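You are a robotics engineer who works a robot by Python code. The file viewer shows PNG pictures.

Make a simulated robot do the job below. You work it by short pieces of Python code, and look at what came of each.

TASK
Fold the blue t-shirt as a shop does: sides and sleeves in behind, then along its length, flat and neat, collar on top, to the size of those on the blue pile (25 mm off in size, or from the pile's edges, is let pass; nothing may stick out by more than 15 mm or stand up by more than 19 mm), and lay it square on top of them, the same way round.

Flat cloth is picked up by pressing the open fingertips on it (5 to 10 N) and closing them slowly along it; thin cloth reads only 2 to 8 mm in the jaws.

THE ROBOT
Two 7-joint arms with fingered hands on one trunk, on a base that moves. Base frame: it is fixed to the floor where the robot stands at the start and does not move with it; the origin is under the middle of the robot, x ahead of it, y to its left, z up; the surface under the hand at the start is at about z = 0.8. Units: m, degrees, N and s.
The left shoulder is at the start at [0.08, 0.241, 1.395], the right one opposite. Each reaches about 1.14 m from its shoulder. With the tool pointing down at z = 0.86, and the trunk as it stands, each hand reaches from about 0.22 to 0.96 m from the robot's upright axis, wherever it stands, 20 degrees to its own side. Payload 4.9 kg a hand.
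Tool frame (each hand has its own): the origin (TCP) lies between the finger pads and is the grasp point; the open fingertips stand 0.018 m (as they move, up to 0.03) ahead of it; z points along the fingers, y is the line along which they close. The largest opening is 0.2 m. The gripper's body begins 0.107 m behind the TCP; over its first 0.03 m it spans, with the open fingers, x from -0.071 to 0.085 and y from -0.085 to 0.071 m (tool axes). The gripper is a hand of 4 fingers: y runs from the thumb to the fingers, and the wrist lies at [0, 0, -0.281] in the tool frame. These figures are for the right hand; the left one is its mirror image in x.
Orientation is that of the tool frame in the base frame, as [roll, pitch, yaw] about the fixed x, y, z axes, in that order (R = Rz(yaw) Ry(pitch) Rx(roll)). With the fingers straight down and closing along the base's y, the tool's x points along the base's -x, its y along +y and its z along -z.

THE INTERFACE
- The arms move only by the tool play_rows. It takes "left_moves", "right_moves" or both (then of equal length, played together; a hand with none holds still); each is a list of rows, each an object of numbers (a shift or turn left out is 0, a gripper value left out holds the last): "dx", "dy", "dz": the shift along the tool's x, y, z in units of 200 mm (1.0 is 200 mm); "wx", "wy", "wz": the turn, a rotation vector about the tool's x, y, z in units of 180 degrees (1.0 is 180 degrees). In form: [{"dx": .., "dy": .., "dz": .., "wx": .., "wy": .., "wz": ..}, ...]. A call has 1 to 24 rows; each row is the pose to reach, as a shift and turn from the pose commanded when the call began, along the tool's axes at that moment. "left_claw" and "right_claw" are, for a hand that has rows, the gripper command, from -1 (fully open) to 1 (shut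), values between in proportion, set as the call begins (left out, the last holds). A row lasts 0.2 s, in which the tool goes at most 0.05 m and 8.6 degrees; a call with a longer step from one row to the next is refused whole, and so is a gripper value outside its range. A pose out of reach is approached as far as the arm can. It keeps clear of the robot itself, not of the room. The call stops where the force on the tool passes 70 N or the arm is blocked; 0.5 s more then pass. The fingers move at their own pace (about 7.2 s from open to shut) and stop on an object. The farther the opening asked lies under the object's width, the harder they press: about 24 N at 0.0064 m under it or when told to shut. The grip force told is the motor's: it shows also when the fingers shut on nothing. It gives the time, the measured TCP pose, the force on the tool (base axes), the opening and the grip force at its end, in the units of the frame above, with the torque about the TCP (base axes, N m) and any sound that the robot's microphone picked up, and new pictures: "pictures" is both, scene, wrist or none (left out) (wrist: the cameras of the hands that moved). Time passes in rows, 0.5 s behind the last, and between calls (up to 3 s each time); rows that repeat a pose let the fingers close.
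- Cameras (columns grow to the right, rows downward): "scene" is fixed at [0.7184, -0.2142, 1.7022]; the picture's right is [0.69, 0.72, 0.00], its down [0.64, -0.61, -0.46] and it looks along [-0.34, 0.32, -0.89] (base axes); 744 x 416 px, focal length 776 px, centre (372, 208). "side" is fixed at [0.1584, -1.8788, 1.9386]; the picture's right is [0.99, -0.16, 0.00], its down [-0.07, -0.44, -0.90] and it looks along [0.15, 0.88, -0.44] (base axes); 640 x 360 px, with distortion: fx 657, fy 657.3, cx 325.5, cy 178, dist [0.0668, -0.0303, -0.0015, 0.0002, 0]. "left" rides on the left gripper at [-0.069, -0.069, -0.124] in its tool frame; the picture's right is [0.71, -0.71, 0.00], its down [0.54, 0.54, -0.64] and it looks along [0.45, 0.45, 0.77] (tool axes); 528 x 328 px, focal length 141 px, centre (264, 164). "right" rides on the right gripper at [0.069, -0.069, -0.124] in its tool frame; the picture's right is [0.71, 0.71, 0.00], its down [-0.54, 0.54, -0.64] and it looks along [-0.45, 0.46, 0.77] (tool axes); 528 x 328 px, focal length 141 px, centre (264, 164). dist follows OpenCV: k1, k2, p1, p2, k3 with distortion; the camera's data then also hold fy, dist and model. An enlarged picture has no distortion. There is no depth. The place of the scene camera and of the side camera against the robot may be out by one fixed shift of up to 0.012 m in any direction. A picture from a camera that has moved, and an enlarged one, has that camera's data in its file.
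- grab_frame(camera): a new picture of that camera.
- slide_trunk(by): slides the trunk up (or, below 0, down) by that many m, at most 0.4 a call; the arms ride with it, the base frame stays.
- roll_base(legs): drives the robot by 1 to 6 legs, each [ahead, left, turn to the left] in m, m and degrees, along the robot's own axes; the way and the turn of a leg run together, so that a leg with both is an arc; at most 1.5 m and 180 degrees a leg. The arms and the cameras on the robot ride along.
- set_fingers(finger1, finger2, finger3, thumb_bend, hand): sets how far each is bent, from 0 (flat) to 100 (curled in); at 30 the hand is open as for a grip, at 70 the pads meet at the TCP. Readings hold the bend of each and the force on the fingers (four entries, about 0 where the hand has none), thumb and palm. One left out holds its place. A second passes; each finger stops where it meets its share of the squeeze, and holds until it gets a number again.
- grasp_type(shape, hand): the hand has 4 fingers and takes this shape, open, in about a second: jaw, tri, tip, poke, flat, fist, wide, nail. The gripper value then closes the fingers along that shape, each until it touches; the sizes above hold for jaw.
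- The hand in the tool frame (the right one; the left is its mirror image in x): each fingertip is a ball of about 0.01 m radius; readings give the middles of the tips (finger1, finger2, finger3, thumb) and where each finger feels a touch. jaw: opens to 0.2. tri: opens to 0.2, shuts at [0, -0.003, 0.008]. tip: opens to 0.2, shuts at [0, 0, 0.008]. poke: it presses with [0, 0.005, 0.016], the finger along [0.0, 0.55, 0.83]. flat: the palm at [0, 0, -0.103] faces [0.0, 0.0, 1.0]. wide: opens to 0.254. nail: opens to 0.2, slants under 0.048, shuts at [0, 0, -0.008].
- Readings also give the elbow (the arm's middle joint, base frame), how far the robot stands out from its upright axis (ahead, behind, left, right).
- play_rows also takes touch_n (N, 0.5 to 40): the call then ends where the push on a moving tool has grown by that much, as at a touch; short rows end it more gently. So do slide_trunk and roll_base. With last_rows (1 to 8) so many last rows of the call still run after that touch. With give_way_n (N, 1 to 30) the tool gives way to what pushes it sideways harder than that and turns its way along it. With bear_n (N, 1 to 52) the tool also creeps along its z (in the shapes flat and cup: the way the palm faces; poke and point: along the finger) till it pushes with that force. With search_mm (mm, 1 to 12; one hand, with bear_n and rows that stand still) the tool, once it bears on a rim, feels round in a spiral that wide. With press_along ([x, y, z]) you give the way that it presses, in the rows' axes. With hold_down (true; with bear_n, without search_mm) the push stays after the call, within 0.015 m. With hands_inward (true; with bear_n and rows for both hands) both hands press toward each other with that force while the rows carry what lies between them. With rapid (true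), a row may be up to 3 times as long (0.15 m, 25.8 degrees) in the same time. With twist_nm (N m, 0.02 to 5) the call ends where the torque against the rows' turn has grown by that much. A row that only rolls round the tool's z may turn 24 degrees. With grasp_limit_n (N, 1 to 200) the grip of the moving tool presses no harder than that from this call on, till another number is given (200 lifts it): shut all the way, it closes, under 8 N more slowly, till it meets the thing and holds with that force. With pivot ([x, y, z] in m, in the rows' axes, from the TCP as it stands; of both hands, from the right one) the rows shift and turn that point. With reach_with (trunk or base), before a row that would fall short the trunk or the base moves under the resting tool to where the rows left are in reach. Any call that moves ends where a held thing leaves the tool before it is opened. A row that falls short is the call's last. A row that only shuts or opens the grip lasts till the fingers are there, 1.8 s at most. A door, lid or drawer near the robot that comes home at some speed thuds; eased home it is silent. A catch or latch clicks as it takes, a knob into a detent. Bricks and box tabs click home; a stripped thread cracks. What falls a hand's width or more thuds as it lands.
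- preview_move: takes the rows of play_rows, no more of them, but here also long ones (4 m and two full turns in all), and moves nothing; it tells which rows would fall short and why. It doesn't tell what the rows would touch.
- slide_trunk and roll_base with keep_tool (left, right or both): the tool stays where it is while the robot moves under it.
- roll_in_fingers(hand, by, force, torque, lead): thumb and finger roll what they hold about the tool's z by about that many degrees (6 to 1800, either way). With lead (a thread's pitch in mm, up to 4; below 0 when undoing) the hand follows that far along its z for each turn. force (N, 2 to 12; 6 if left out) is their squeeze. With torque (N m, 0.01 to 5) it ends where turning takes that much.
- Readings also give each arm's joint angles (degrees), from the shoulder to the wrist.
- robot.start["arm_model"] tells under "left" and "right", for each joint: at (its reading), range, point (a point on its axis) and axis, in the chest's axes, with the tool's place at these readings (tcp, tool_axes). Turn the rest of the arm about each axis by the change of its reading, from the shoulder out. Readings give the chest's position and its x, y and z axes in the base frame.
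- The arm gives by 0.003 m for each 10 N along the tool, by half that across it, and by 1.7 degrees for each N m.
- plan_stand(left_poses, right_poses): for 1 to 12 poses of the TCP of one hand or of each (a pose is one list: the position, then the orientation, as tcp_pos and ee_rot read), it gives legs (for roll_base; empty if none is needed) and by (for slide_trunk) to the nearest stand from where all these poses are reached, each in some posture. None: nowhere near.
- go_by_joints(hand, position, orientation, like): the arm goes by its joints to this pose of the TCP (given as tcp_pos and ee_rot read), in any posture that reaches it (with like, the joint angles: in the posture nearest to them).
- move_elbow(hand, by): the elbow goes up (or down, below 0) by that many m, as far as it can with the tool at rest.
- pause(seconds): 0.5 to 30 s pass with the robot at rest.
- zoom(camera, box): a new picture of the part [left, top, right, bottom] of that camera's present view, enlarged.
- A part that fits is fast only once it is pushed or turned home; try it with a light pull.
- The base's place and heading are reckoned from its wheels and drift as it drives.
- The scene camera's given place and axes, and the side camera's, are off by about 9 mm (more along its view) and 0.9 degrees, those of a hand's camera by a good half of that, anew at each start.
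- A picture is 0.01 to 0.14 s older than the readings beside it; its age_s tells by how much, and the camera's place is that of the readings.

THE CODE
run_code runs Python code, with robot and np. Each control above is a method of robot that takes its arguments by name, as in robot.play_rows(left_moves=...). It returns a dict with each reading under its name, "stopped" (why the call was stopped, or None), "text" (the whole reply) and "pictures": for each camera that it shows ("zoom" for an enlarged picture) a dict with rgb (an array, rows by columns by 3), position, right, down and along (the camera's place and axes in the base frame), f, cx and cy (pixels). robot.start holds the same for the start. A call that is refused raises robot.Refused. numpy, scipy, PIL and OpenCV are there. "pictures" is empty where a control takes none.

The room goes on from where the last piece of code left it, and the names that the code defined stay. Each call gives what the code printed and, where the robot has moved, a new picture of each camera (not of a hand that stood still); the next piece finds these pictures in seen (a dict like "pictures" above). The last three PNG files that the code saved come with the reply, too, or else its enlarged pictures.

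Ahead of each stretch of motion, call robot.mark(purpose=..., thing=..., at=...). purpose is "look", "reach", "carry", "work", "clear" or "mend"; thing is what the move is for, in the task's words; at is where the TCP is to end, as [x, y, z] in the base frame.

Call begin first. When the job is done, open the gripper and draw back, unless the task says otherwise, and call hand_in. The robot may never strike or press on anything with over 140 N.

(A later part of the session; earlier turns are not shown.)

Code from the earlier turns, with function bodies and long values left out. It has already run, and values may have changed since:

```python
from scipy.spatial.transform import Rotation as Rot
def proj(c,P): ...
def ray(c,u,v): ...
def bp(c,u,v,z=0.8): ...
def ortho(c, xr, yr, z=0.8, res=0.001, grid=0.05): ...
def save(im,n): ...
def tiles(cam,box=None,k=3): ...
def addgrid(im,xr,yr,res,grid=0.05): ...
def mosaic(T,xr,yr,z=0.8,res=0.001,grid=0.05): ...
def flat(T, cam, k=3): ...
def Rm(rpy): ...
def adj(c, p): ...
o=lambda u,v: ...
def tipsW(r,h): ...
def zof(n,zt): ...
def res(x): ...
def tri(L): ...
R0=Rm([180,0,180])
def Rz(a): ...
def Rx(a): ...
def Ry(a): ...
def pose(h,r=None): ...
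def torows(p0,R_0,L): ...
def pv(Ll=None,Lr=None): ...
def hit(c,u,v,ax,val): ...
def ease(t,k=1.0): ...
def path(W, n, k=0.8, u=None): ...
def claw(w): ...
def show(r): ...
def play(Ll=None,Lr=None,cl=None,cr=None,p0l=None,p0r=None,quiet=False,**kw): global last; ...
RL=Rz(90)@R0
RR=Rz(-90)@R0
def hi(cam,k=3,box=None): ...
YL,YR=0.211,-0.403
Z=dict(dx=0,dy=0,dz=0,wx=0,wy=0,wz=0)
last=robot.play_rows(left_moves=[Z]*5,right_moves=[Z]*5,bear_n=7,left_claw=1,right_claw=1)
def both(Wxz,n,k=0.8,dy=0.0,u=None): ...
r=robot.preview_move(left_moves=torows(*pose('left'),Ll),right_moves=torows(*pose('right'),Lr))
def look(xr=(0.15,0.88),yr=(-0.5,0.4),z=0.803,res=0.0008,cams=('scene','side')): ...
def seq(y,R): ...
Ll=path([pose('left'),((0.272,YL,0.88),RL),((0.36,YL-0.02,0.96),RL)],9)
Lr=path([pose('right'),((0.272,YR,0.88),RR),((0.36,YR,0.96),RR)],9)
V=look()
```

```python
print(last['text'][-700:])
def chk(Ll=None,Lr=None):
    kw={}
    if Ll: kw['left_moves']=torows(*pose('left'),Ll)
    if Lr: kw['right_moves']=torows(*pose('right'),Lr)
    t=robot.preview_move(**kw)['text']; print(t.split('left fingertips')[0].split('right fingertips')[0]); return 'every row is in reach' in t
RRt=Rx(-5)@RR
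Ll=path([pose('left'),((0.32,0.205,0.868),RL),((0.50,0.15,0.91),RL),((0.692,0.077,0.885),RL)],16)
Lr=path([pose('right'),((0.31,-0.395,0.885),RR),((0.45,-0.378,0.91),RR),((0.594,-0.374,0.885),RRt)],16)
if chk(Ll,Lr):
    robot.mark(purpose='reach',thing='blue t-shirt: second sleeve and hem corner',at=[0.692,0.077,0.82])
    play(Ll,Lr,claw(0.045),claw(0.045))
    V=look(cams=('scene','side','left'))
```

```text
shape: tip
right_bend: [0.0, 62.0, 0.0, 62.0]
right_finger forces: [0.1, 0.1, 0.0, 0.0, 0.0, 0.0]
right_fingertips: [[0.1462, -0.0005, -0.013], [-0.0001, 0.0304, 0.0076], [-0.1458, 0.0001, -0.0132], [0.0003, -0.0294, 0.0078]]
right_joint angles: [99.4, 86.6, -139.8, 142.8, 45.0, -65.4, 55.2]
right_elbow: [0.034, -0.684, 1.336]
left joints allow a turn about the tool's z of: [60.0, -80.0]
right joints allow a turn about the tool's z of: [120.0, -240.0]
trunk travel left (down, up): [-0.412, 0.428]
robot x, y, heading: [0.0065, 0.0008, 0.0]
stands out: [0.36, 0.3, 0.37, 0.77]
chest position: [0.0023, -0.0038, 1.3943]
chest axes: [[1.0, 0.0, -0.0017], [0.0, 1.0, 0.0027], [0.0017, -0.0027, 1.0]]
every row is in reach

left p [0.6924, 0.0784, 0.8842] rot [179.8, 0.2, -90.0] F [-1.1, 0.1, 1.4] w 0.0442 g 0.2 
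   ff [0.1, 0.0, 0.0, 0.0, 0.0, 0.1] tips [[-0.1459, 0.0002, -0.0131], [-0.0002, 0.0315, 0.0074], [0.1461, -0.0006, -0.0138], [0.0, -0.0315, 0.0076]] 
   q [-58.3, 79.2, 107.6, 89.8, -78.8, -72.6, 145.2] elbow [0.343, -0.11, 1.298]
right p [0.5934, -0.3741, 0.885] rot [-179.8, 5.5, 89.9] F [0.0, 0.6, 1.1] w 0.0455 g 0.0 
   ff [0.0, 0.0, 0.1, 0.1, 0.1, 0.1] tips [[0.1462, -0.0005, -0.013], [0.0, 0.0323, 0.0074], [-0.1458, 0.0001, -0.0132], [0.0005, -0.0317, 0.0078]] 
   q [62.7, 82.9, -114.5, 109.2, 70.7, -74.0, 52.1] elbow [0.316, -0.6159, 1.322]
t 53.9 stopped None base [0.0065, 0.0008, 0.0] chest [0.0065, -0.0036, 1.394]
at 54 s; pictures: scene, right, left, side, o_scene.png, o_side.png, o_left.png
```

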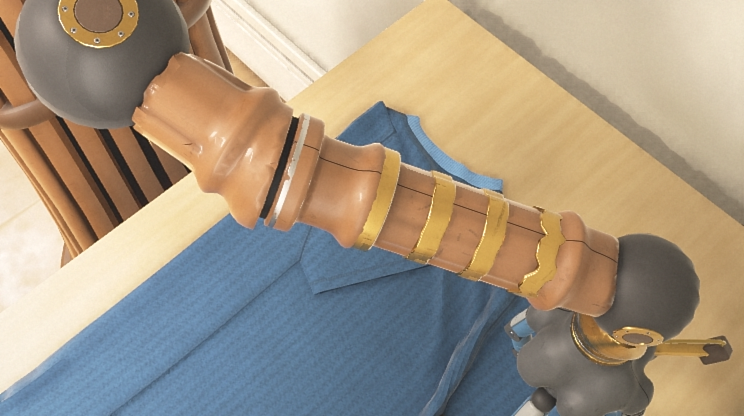

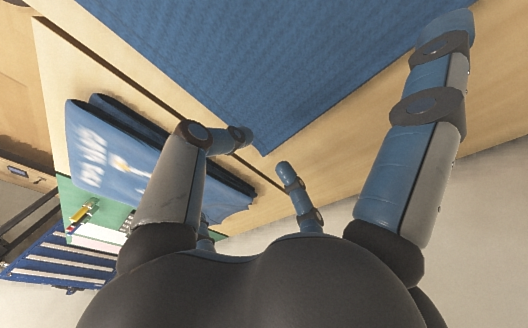

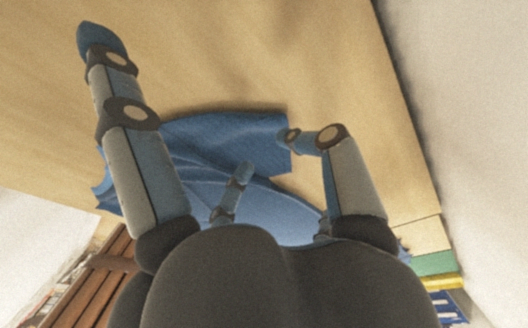

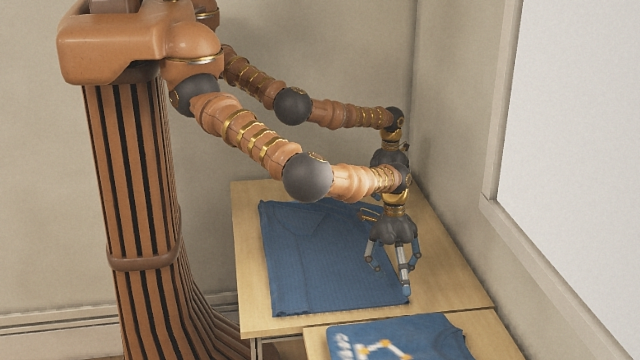

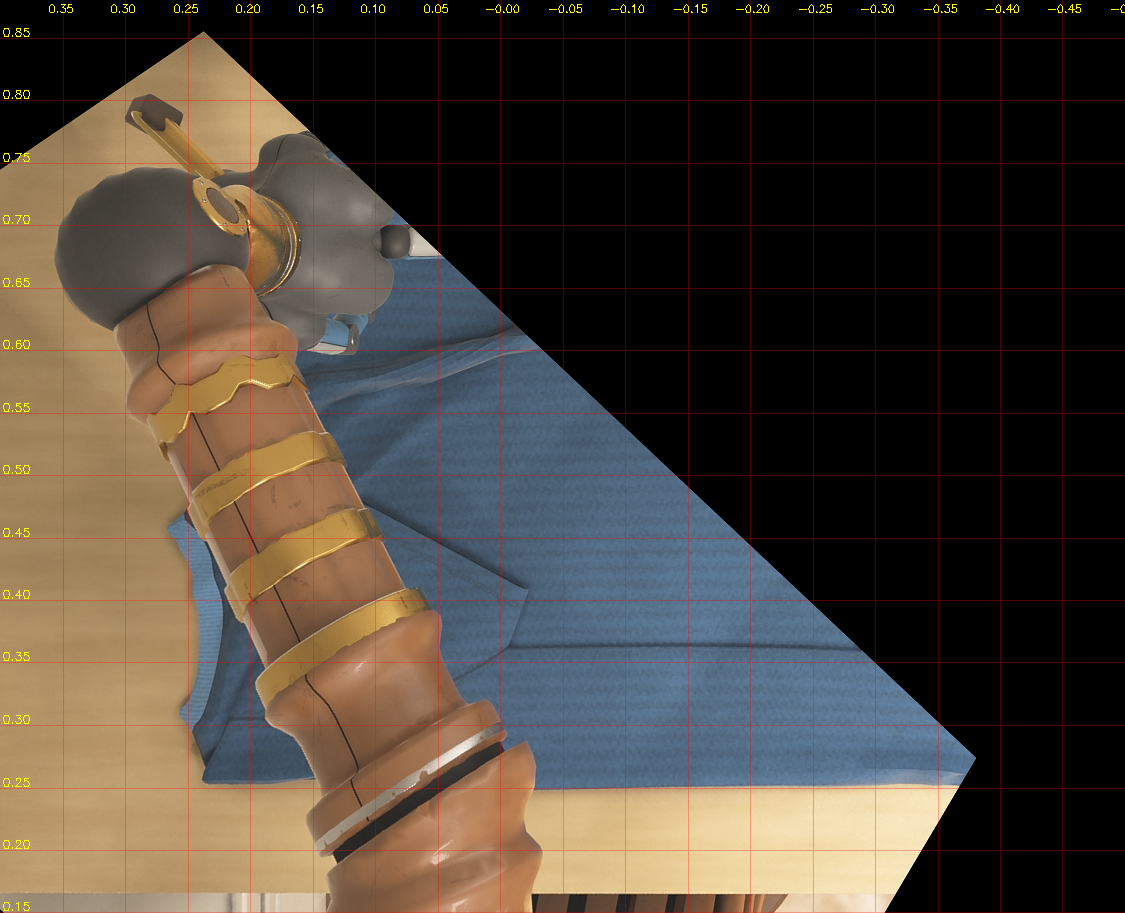

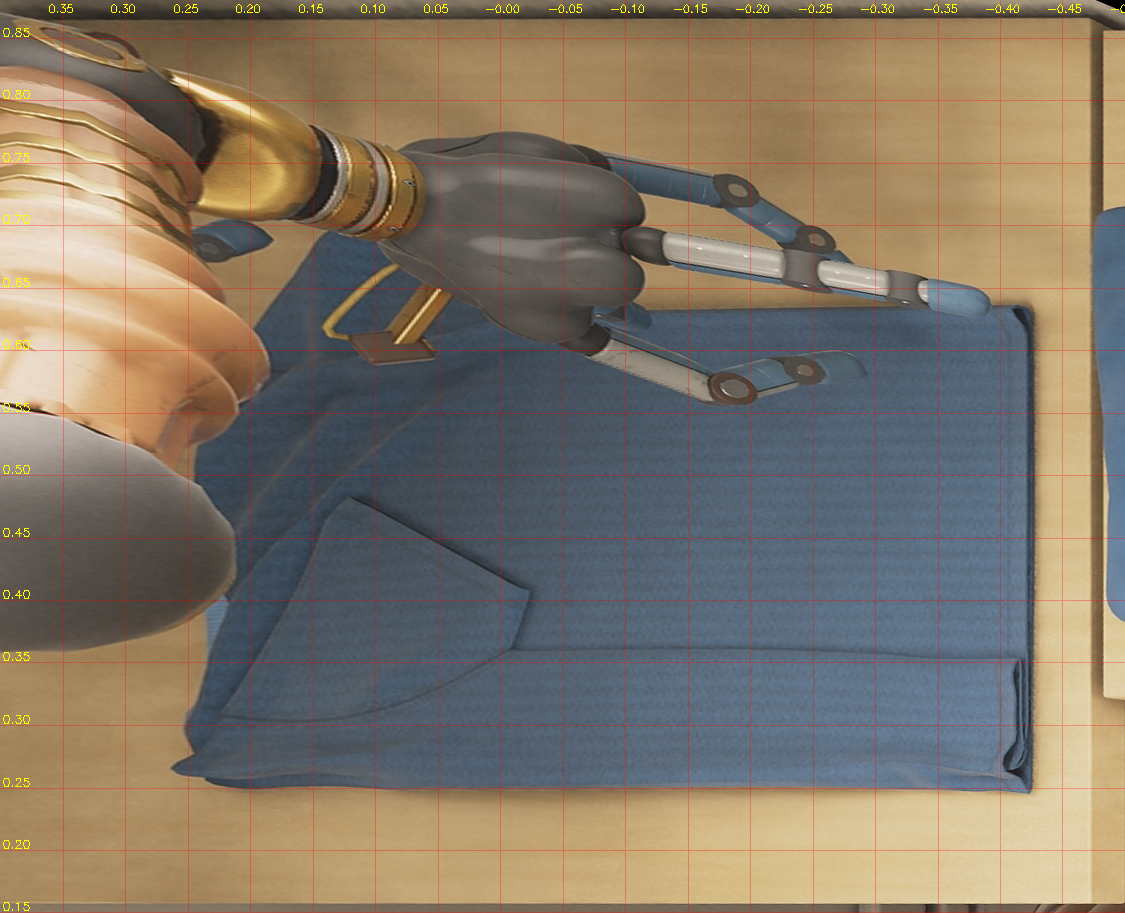

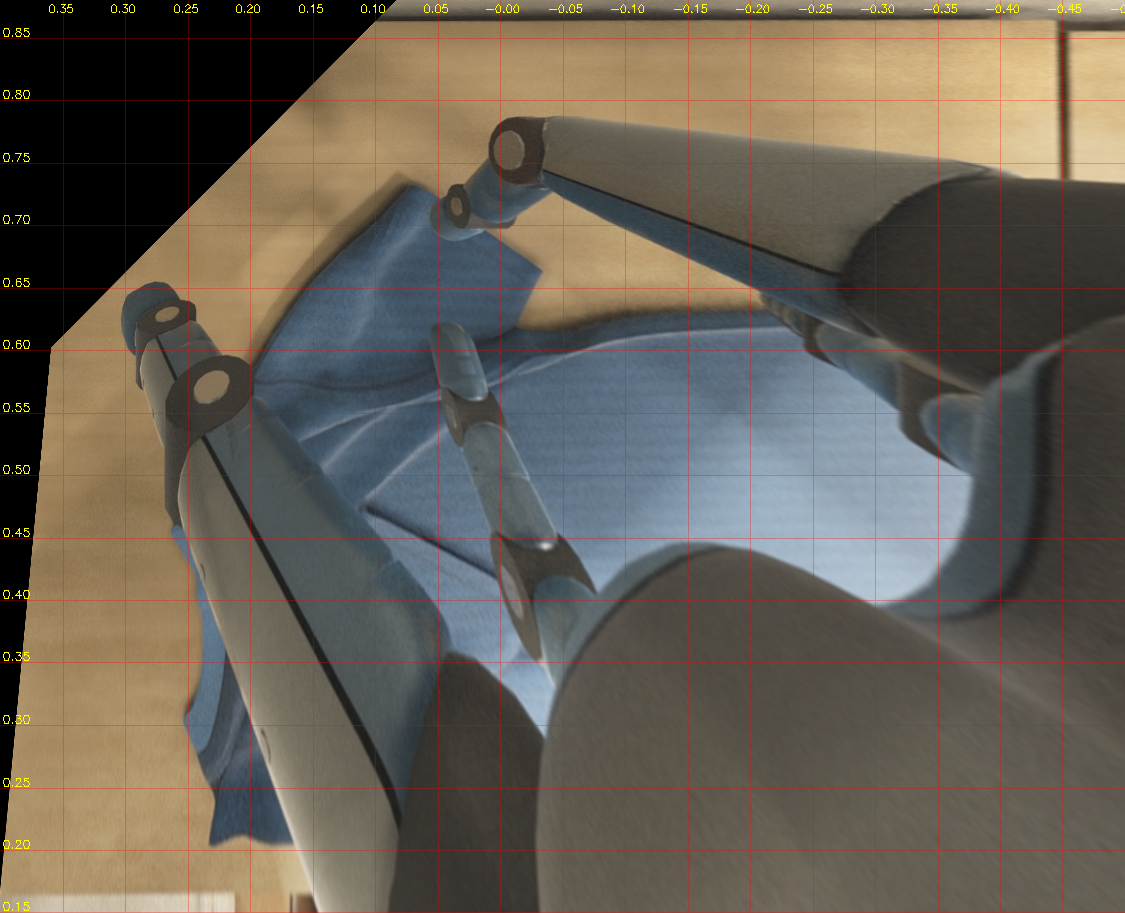

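```python
pL=np.array([0.692,0.075,0.8225]); pR=np.array([0.594,-0.374,0.8225])
play(path([pose('left'),(pL,RL)],5),path([pose('right'),(pR,RRt)],5),quiet=True)
last=robot.play_rows(left_moves=[Z]*4,right_moves=[Z]*4,bear_n=7); show(last)
ok=all(last[h+'_wrist_force'][2]>3.5 and last[h+'_tcp_pos'][2]<0.823 for h in('left','right'))
if ok:
    robot.mark(purpose='work',thing='blue t-shirt: pinch the second sleeve and hem corner',at=[0.692,0.075,0.82])
    pl,Rl=pose('left'); pr,Rr=pose('right'); n=7
    Ll=[(pl+np.array([0,0.006,0])*(i+1)/n,Rl) for i in range(n)]; Lr=[(pr+np.array([-0.02,0,0])*(i+1)/n,Rr) for i in range(n)]
    play(Ll+Ll[-1:],Lr+Lr[-1:],1,1,bear_n=7)
    a=robot.zoom(camera='left',box=[190,90,350,210]); b=robot.zoom(camera='right',box=[190,90,350,210])
```

```text
left p [0.6931, 0.0749, 0.8209] rot [-179.7, 0.2, -90.0] F [0.6, 0.4, 6.4] w 0.0455 g 0.1 
   ff [0.1, 0.0, 0.0, 0.0, 0.1, 0.0] tips [[-0.1459, 0.0002, -0.0131], [-0.0002, 0.0315, 0.0074], [0.1461, -0.0006, -0.0138], [-0.0004, -0.0311, 0.007]] 
   q [-56.9, 74.7, 110.6, 84.2, -75.5, -68.2, 147.1] elbow [0.346, -0.096, 1.264]
right p [0.5946, -0.374, 0.8204] rot [179.8, 5.3, 89.9] F [0.3, 2.2, 5.8] w 0.0455 g 0.0 
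   ff [0.1, 0.1, 0.7, 0.0, 0.0, 0.0] tips [[0.1462, -0.0005, -0.013], [0.0, 0.0323, 0.0074], [-0.1462, 0.001, -0.0141], [0.0005, -0.0317, 0.0078]] 
   q [61.4, 77.8, -118.4, 103.7, 65.9, -70.2, 51.2] elbow [0.319, -0.604, 1.282]
t 56.3 stopped None base [0.0065, 0.0008, 0.0] chest [0.0049, -0.0033, 1.3955]
left p [0.6924, 0.0799, 0.8217] rot [-179.9, 0.1, -90.0] F [-1.2, -0.3, 8.8] w 0.0 g 24.0 
   ff [0.1, 0.1, 0.0, 0.0, 0.0, 0.0] tips [[-0.1443, -0.0006, -0.0113], [0.0002, 0.0107, 0.0094], [0.1435, -0.0003, -0.0107], [-0.0002, -0.0088, 0.0077]] 
   q [-56.5, 74.7, 110.5, 84.4, -75.5, -68.6, 146.6] elbow [0.348, -0.094, 1.263]
right p [0.5755, -0.374, 0.821] rot [179.6, 5.2, 89.9] F [1.8, 0.1, 7.3] w 0.002 g 23.8 
   ff [0.1, 0.0, 0.8, 0.0, 0.0, 0.0] tips [[0.1462, -0.0005, -0.013], [0.0012, 0.0129, 0.008], [-0.1463, 0.0002, -0.0129], [-0.0005, -0.009, 0.0073]] 
   q [63.4, 77.8, -119.3, 106.7, 64.2, -70.4, 52.6] elbow [0.306, -0.612, 1.281]
t 58.5 stopped None base [0.0064, 0.0008, 0.0] chest [0.0042, -0.0033, 1.3953]
at 59 s; pictures: scene, right, left, side, 213_zoom.png, 214_zoom.png
```

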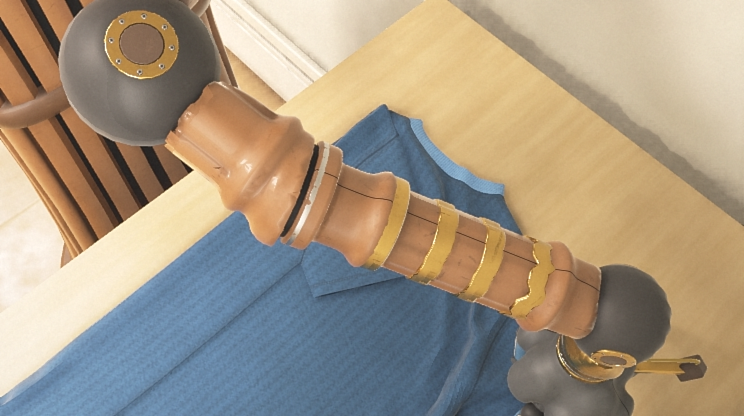

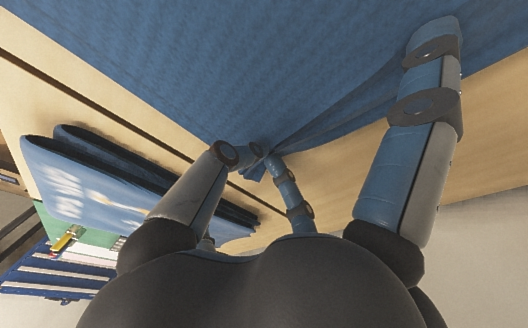

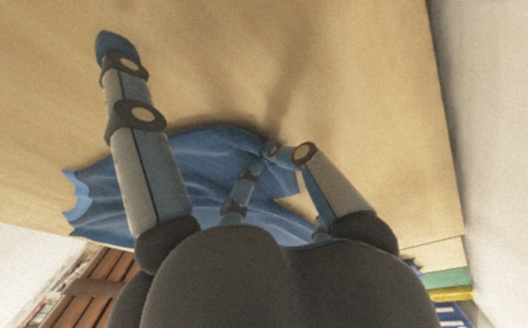

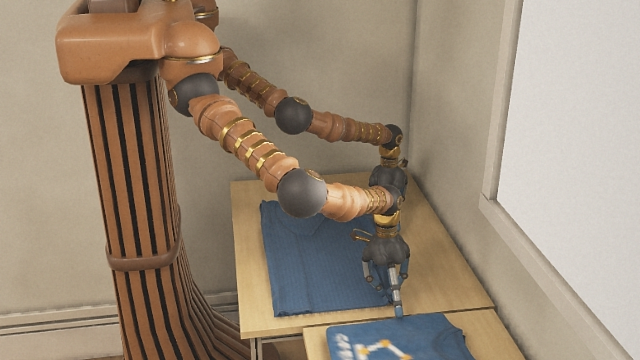

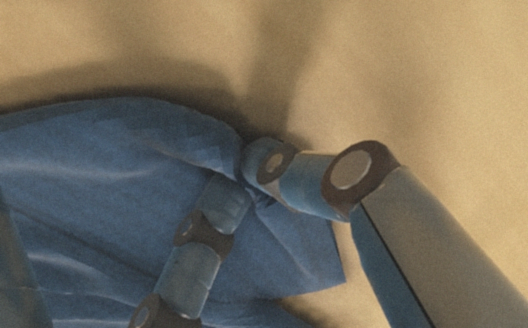

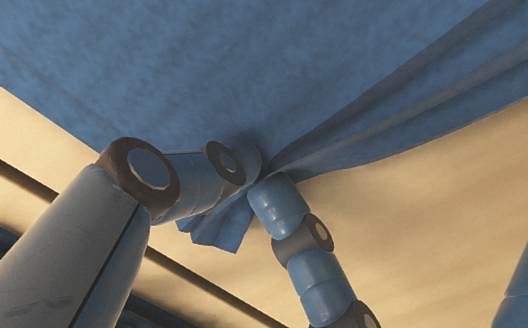

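```python
robot.mark(purpose='mend',thing='blue t-shirt: spread the too deep pinches to grip at the very edge',at=[0.70,0.08,0.85])
pl,Rl=pose('left'); pr,Rr=pose('right'); n=6
Ll=[(pl+np.array([0.020,0.008,0])*(i+1)/n,Rl) for i in range(n)]; Lr=[(pr+np.array([0.021,0,0])*(i+1)/n,Rr) for i in range(n)]
play(Ll+Ll[-1:],Lr+Lr[-1:],claw(0.045),claw(0.045),bear_n=4)
RL2=Rz(-32)@R0; RR2=R0
pl,Rl=pose('left'); pr,Rr=pose('right')
Ll=path([(pl,Rl),(pl+[0,0,0.025],Rl),((0.705,0.075,0.875),RL2)],20,k=0.5,u=[0,0.12,1]); Lr=path([(pr,Rr),(pr+[0,0,0.03],Rr),((0.62,-0.385,0.875),RR2)],20,k=0.5,u=[0,0.12,1])
if chk(Ll,Lr):
    play(Ll,Lr,claw(0.032),claw(0.032))
    V=look(cams=('side','left','right'))
```

```text
left p [0.7123, 0.0893, 0.8174] rot [180.0, 0.2, -90.0] F [0.6, 0.9, 3.7] w 0.0432 g 0.1 
   ff [0.1, 0.0, 0.0, 0.0, 0.5, 0.0] tips [[-0.1445, -0.0005, -0.0123], [-0.0001, 0.0252, 0.0049], [0.1419, -0.0004, -0.0096], [-0.0009, -0.0276, 0.0061]] 
   q [-53.7, 73.9, 109.3, 80.6, -76.1, -68.8, 147.7] elbow [0.364, -0.079, 1.258]
right p [0.5956, -0.3733, 0.8205] rot [179.7, 5.3, 89.8] F [0.1, 2.2, 1.6] w 0.0218 g 3.4 
   ff [0.0, 0.0, 0.1, 0.0, 0.0, 0.1] tips [[0.1321, 0.0001, -0.0025], [-0.0001, 0.0165, 0.0032], [-0.1344, 0.0005, -0.0032], [0.0004, -0.0195, 0.0049]] 
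   q [61.6, 77.4, -118.0, 103.8, 65.4, -70.7, 51.2] elbow [0.318, -0.604, 1.279]
t 60.6 stopped None base [0.0065, 0.0008, 0.0] chest [0.0057, -0.0032, 1.3953]
every row is in reach

Traceback (most recent call last):
  File "code28", line 10, in <module>
    play(Ll,Lr,claw(0.032),claw(0.032))
    ~~~~^^^^^^^^^^^^^^^^^^^^^^^^^^^^^^^
  File "code10", line 26, in play
    last=robot.play_rows(**kw)
Refused: row 10 steps farther than a row can; nothing moved
at 61 s; pictures: scene, right, left, side
```

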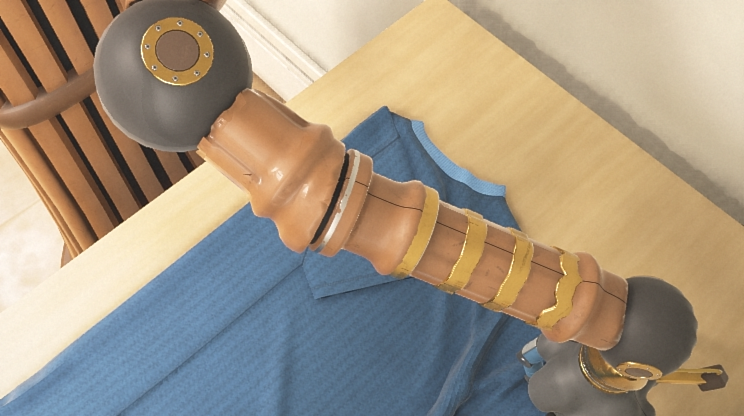

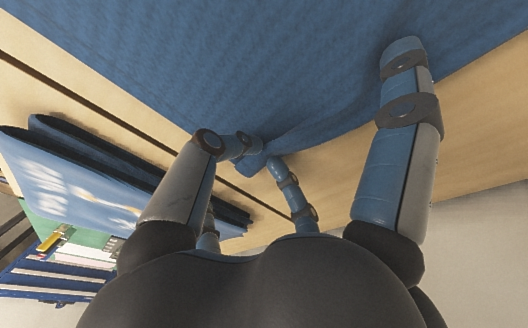

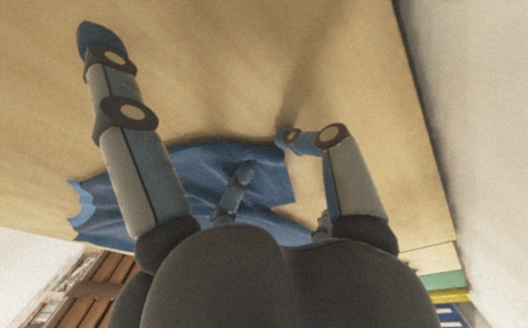

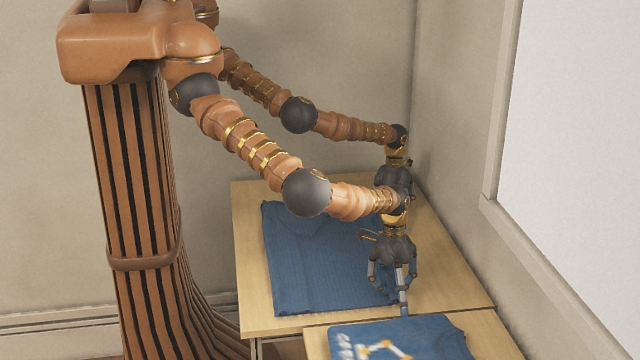

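```python
a=robot.zoom(camera='right',box=[190,90,350,210]); b=robot.zoom(camera='side',box=[350,260,430,320]); c=robot.zoom(camera='left',box=[170,100,330,240])
```

```text
at 62 s; pictures: 220_zoom.png, 221_zoom.png, 222_zoom.png
```

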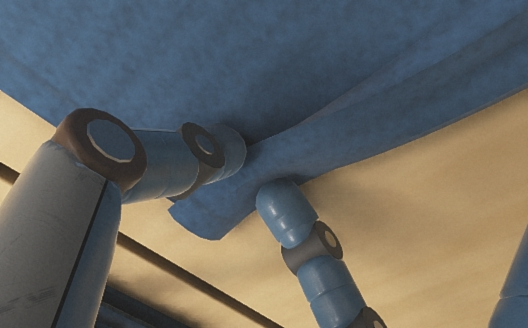

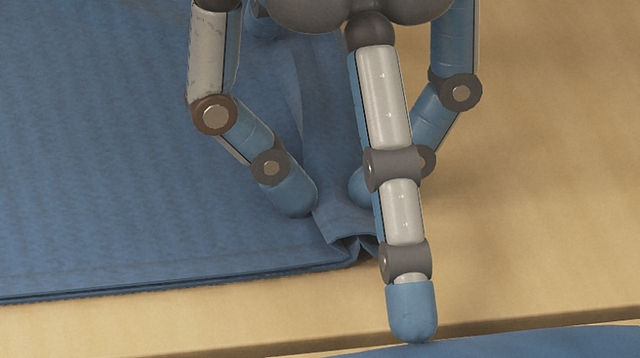

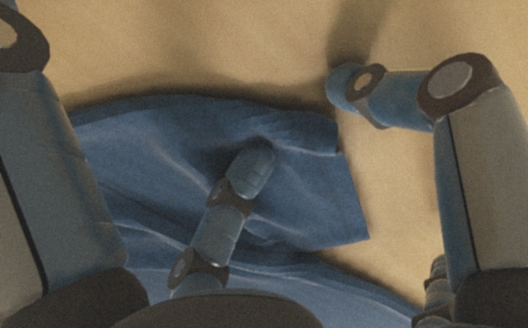

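```python
last=robot.play_rows(right_moves=[Z]*5,right_claw=claw(0.06),bear_n=3); print(last['right_width'],last['right_tcp_pos'],last['right_wrist_force'])
def stepok(p0,L):
    P=[p0]+L
    return max(np.linalg.norm(P[i+1][0]-P[i][0]) for i in range(len(L))), max(np.degrees(Rot.from_matrix(P[i][1].T@P[i+1][1]).magnitude()) for i in range(len(L)))
pl,Rl=pose('left'); pr,Rr=pose('right')
Ll=path([(pl,Rl),(pl+[0,0,0.025],Rl),((0.705,0.075,0.875),RL2)],20,k=0.3,u=[0,0.1,1]); Lr=path([(pr,Rr),(pr+[0,0,0.03],Rr),((0.62,-0.385,0.875),RR2)],20,k=0.3,u=[0,0.1,1])
print(stepok((pl,Rl),Ll),stepok((pr,Rr),Lr))
if chk(Ll,Lr):
    robot.mark(purpose='reach',thing='blue t-shirt: edge of the second sleeve and of the side at the hem',at=[0.705,0.075,0.82])
    play(Ll,Lr,claw(0.032),claw(0.032))
    V=look(cams=('side','left','right'))
```

```text
0.0594 [0.5946, -0.3745, 0.821] [-1.0, 0.6, 5.4]
(np.float64(0.011140687398453752), np.float64(7.784312395797664)) (np.float64(0.013610852239885673), np.float64(5.756980175644421))
every row is in reach

left p [0.7039, 0.0747, 0.8721] rot [179.8, 0.4, 148.1] F [0.6, 0.6, 1.3] w 0.0317 g 0.0 
   ff [0.0, 0.1, 0.0, 0.0, 0.0, 0.1] tips [[-0.1461, 0.0003, -0.0129], [0.001, 0.0252, 0.0079], [0.1448, 0.0, -0.0115], [0.0001, -0.0256, 0.0079]] 
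   q [-59.3, 69.2, 98.0, 87.0, -68.9, -81.0, 27.4] elbow [0.327, -0.096, 1.231]
right p [0.6202, -0.385, 0.8729] rot [179.6, 0.8, -179.7] F [-0.4, 1.9, 0.8] w 0.031 g 0.1 
   ff [0.1, 0.1, 0.1, 0.0, 0.1, 0.0] tips [[0.1444, -0.0002, -0.0107], [0.0003, 0.0252, 0.0083], [-0.1463, 0.0002, -0.0134], [-0.0002, -0.0266, 0.0079]] 
   q [60.6, 88.1, -119.8, 103.3, 79.8, -60.7, -44.4] elbow [0.33, -0.612, 1.36]
t 68.5 stopped None base [0.0065, 0.0008, 0.0] chest [0.0063, -0.0038, 1.3954]
at 68 s; pictures: scene, right, left, side, o_side.png, o_left.png, o_right.png
```

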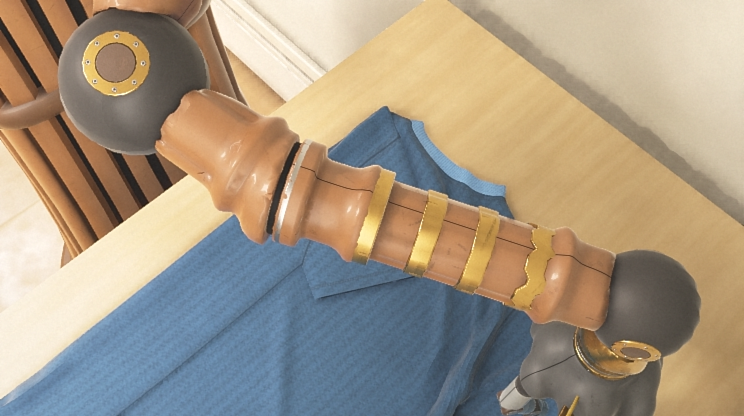

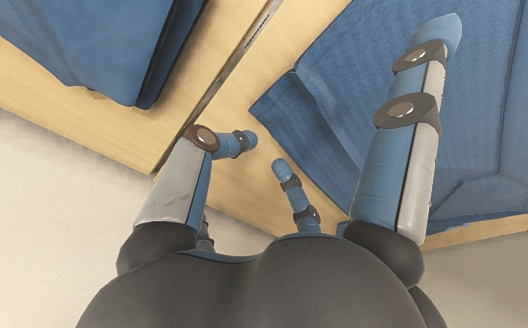

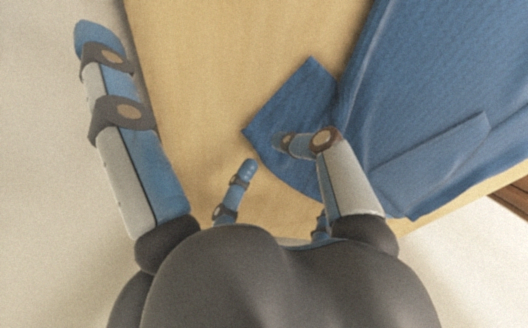

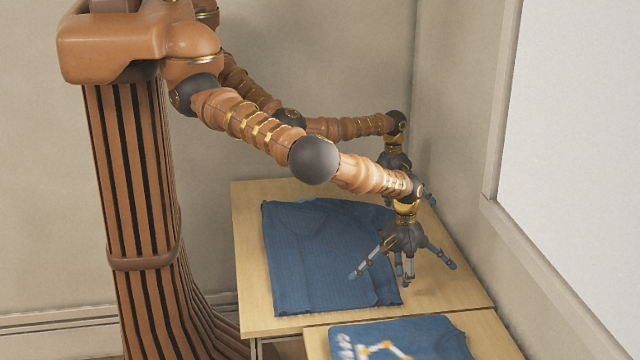

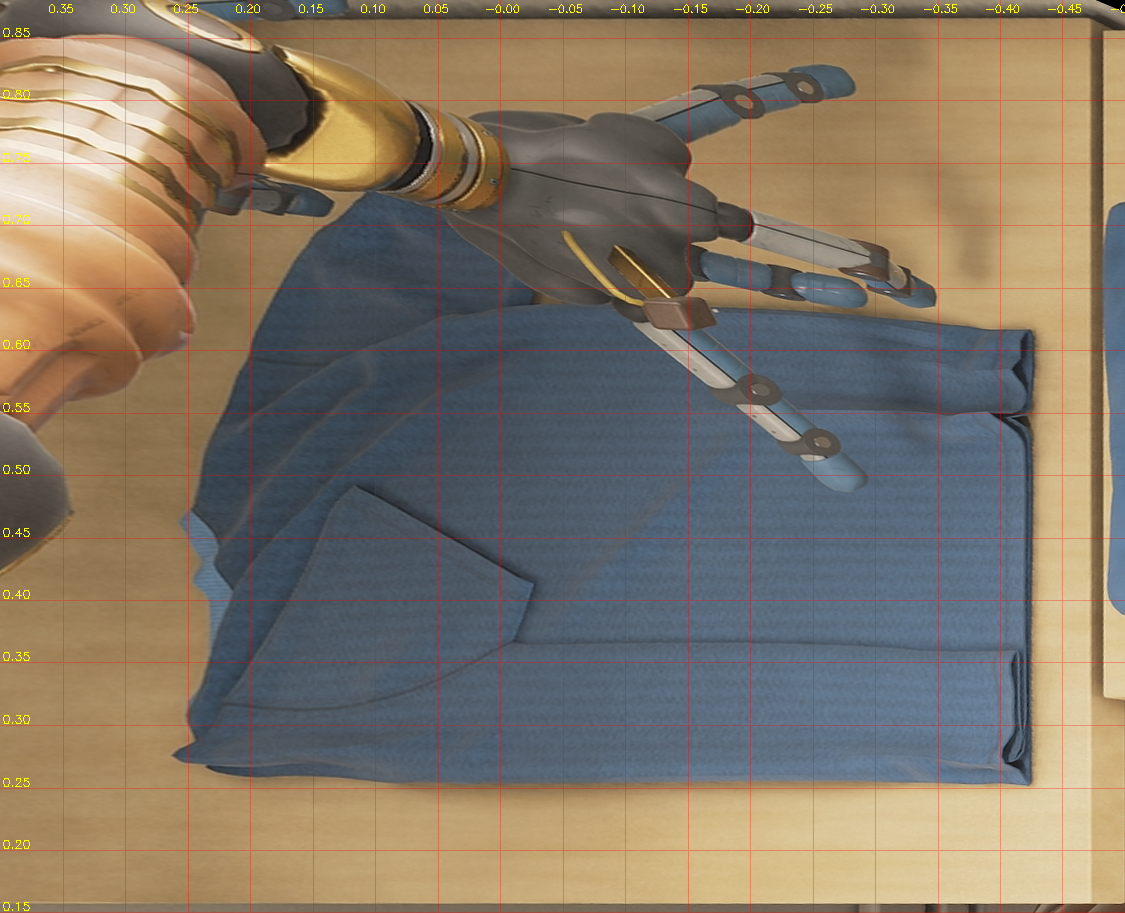

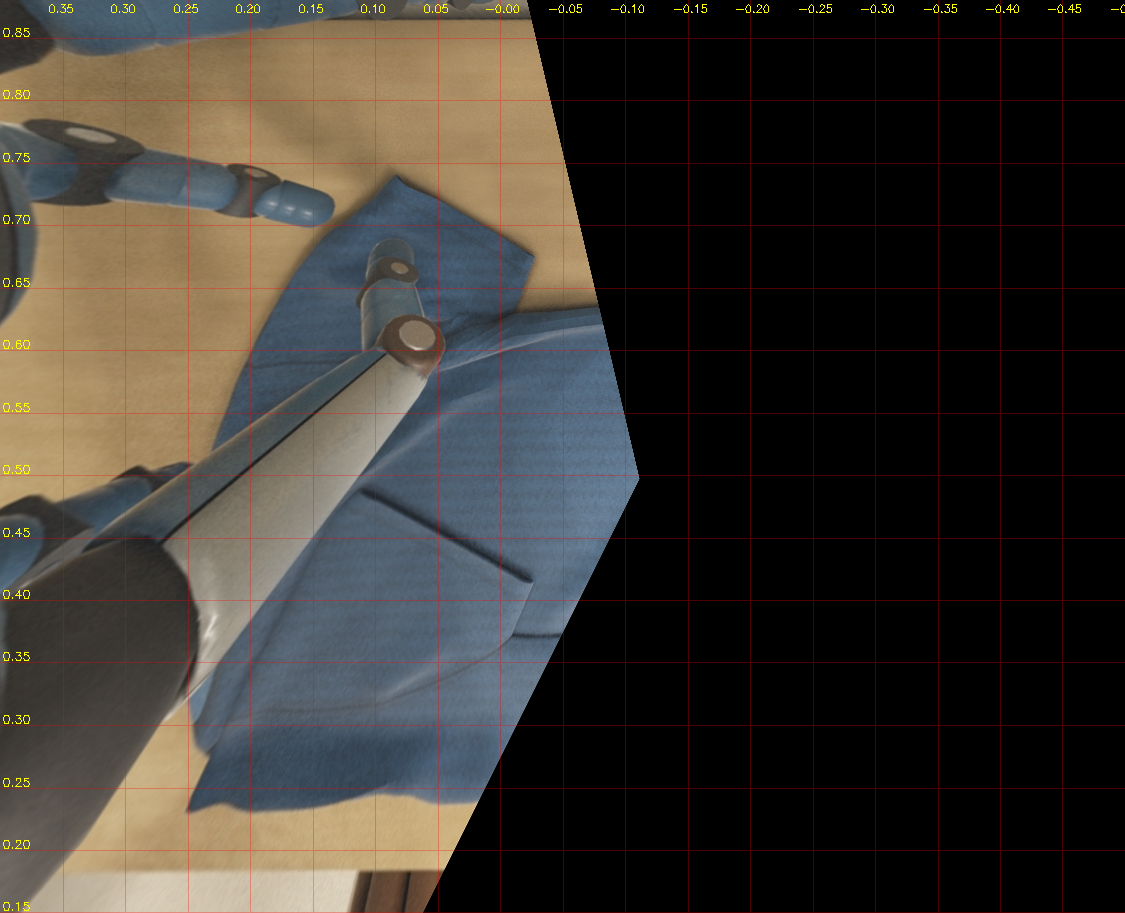

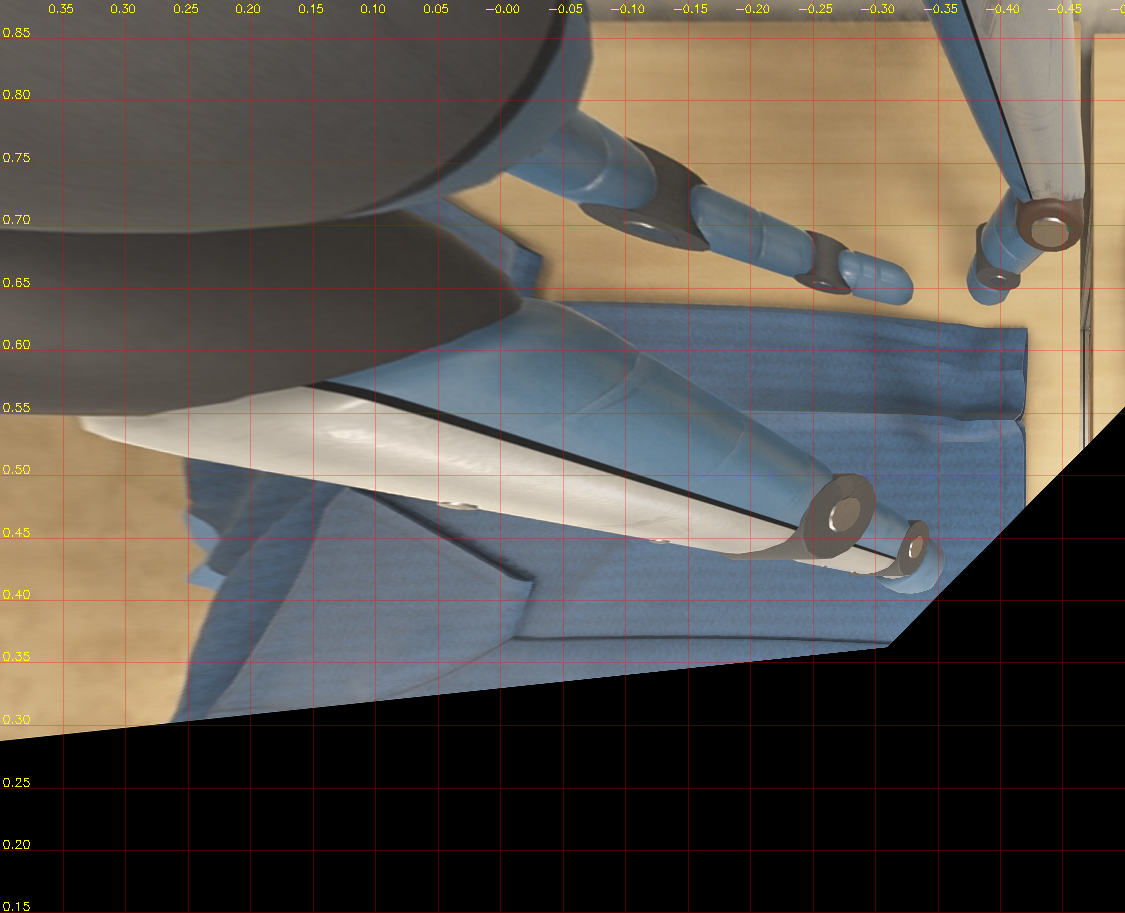

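```python
pL=np.array([0.707,0.054,0.8225]); pR=np.array([0.607,-0.378,0.8225])
play(path([pose('left'),(pL,RL2)],5),path([pose('right'),(pR,RR2)],5),quiet=True)
last=robot.play_rows(left_moves=[Z]*4,right_moves=[Z]*4,bear_n=7); show(last)
ok=all(last[h+'_wrist_force'][2]>3.5 and last[h+'_tcp_pos'][2]<0.823 for h in('left','right'))
if ok:
    robot.mark(purpose='work',thing='blue t-shirt: pinch the second side at its edge and pull it flat',at=[0.735,0.075,0.84])
    last=robot.play_rows(left_moves=[Z]*3,right_moves=[Z]*3,bear_n=7,left_claw=1,right_claw=1); show(last)
    a=robot.zoom(camera='left',box=[190,90,350,210]); b=robot.zoom(camera='right',box=[190,90,350,210])
```

```text
left p [0.7068, 0.0537, 0.8203] rot [179.8, 0.1, 147.9] F [-1.3, -0.4, 5.7] w 0.0314 g 0.0 
   ff [0.1, 0.0, 0.0, 0.0, 0.0, 0.0] tips [[-0.1461, 0.0003, -0.0129], [0.001, 0.0252, 0.0079], [0.1448, 0.0, -0.0115], [-0.0008, -0.0255, 0.0077]] 
   q [-58.7, 66.4, 99.8, 80.2, -67.6, -76.8, 31.7] elbow [0.326, -0.086, 1.21]
right p [0.6075, -0.3776, 0.8208] rot [-179.9, -0.1, 179.9] F [1.1, 0.6, 6.9] w 0.0323 g 0.1 
   ff [0.1, 0.0, 0.0, 0.0, 0.1, 0.0] tips [[0.1444, -0.0002, -0.0107], [0.0003, 0.0252, 0.0083], [-0.1463, 0.0002, -0.0134], [0.0001, -0.0257, 0.0074]] 
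   q [58.9, 84.2, -123.5, 100.6, 76.2, -58.7, -42.5] elbow [0.338, -0.602, 1.328]
t 71.3 stopped None base [0.0065, 0.0008, 0.0] chest [0.0051, -0.0035, 1.3956]
left p [0.7068, 0.0538, 0.8203] rot [179.9, 0.2, 147.9] F [-2.0, -0.6, 6.8] w 0.0 g 24.1 
   ff [0.0, 0.1, 0.0, 0.0, 0.1, 0.0] tips [[-0.1172, 0.0008, 0.0038], [0.001, 0.0109, 0.0075], [0.1249, 0.0003, 0.0046], [-0.0004, -0.0068, 0.0085]] 
   q [-58.6, 66.4, 99.8, 80.3, -67.5, -76.9, 31.6] elbow [0.327, -0.085, 1.21]
right p [0.6074, -0.3771, 0.8208] rot [-180.0, 0.0, 179.9] F [2.2, 2.8, 6.1] w 0.0007 g 24.2 
   ff [0.0, 0.1, 0.0, 0.0, 0.0, 0.0] tips [[0.1273, 0.0004, 0.0007], [0.0, 0.0131, 0.0066], [-0.1208, -0.0005, 0.0039], [-0.0003, -0.005, 0.0075]] 
   q [58.9, 84.2, -123.4, 100.6, 76.2, -58.6, -42.6] elbow [0.338, -0.602, 1.328]
t 74.2 stopped None base [0.0065, 0.0008, 0.0] chest [0.0052, -0.0035, 1.3955]
at 74 s; pictures: scene, right, left, side, 268_zoom.png, 269_zoom.png
```

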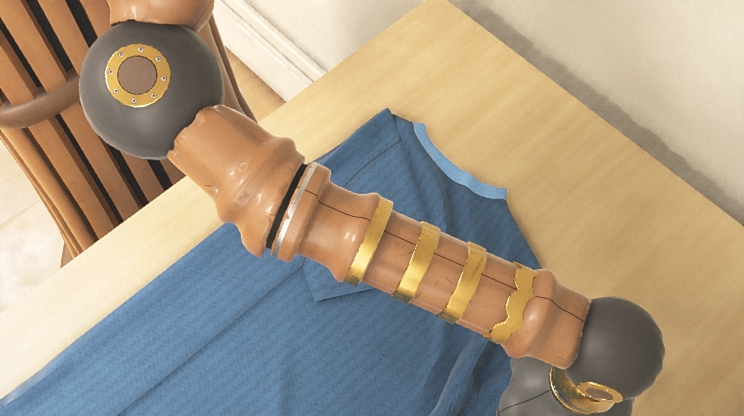

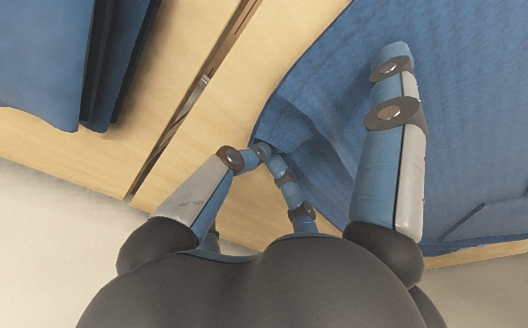

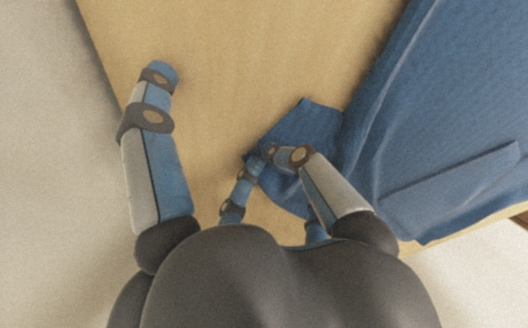

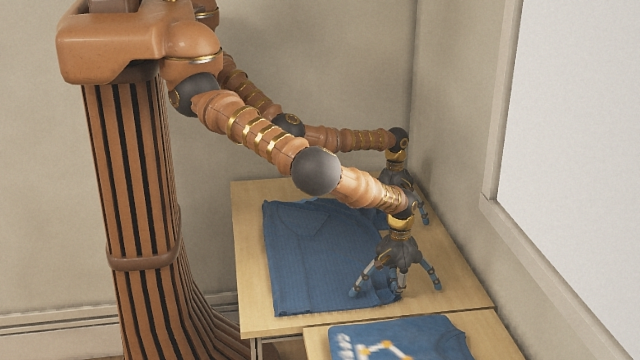

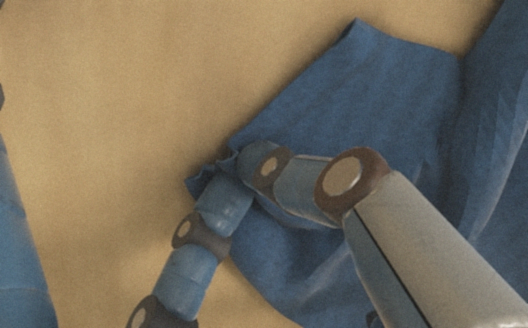

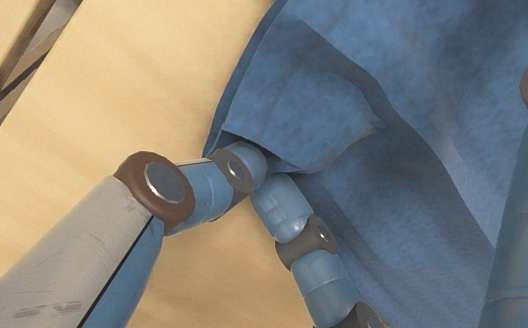

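```python
pl,Rl=pose('left'); pr,Rr=pose('right')
Ll=path([(pl,Rl),(pl+[0.006,0.004,0.02],RL2),((0.742,0.082,0.848),RL2)],7); Lr=path([(pr,Rr),(pr+[0.004,0,0.018],RR2),((0.637,-0.374,0.845),RR2)],7)
play(Ll,Lr)
V=look(cams=('scene','side','right'))
```

```text
left p [0.7421, 0.0818, 0.8461] rot [-179.8, -0.2, 148.2] F [-0.1, -1.4, 0.0] w 0.0 g 24.0 
   ff [0.0, 0.0, 0.0, 0.1, 0.0, 0.0] tips [[-0.116, -0.0005, 0.0064], [0.001, 0.0109, 0.0075], [0.1224, 0.0004, 0.0043], [-0.0004, -0.0068, 0.0085]] 
   q [-52.9, 67.7, 96.4, 76.7, -69.2, -79.3, 31.2] elbow [0.361, -0.0631, 1.222]
right p [0.6366, -0.3739, 0.8429] rot [-180.0, -0.1, 179.9] F [1.2, 1.3, -2.0] w 0.0003 g 24.1 
   ff [0.0, 0.0, 0.0, 0.1, 0.1, 0.0] tips [[0.1158, 0.0, 0.0054], [-0.0022, 0.0141, 0.0065], [-0.116, 0.0001, 0.0054], [-0.0003, -0.005, 0.0075]] 
   q [57.1, 85.0, -120.5, 98.0, 79.4, -60.8, -44.8] elbow [0.351, -0.594, 1.336]
t 76.1 stopped None base [0.0065, 0.0008, 0.0] chest [0.0067, -0.0036, 1.3954]
at 76 s; pictures: scene, right, left, side, o_scene.png, o_side.png, o_right.png
```

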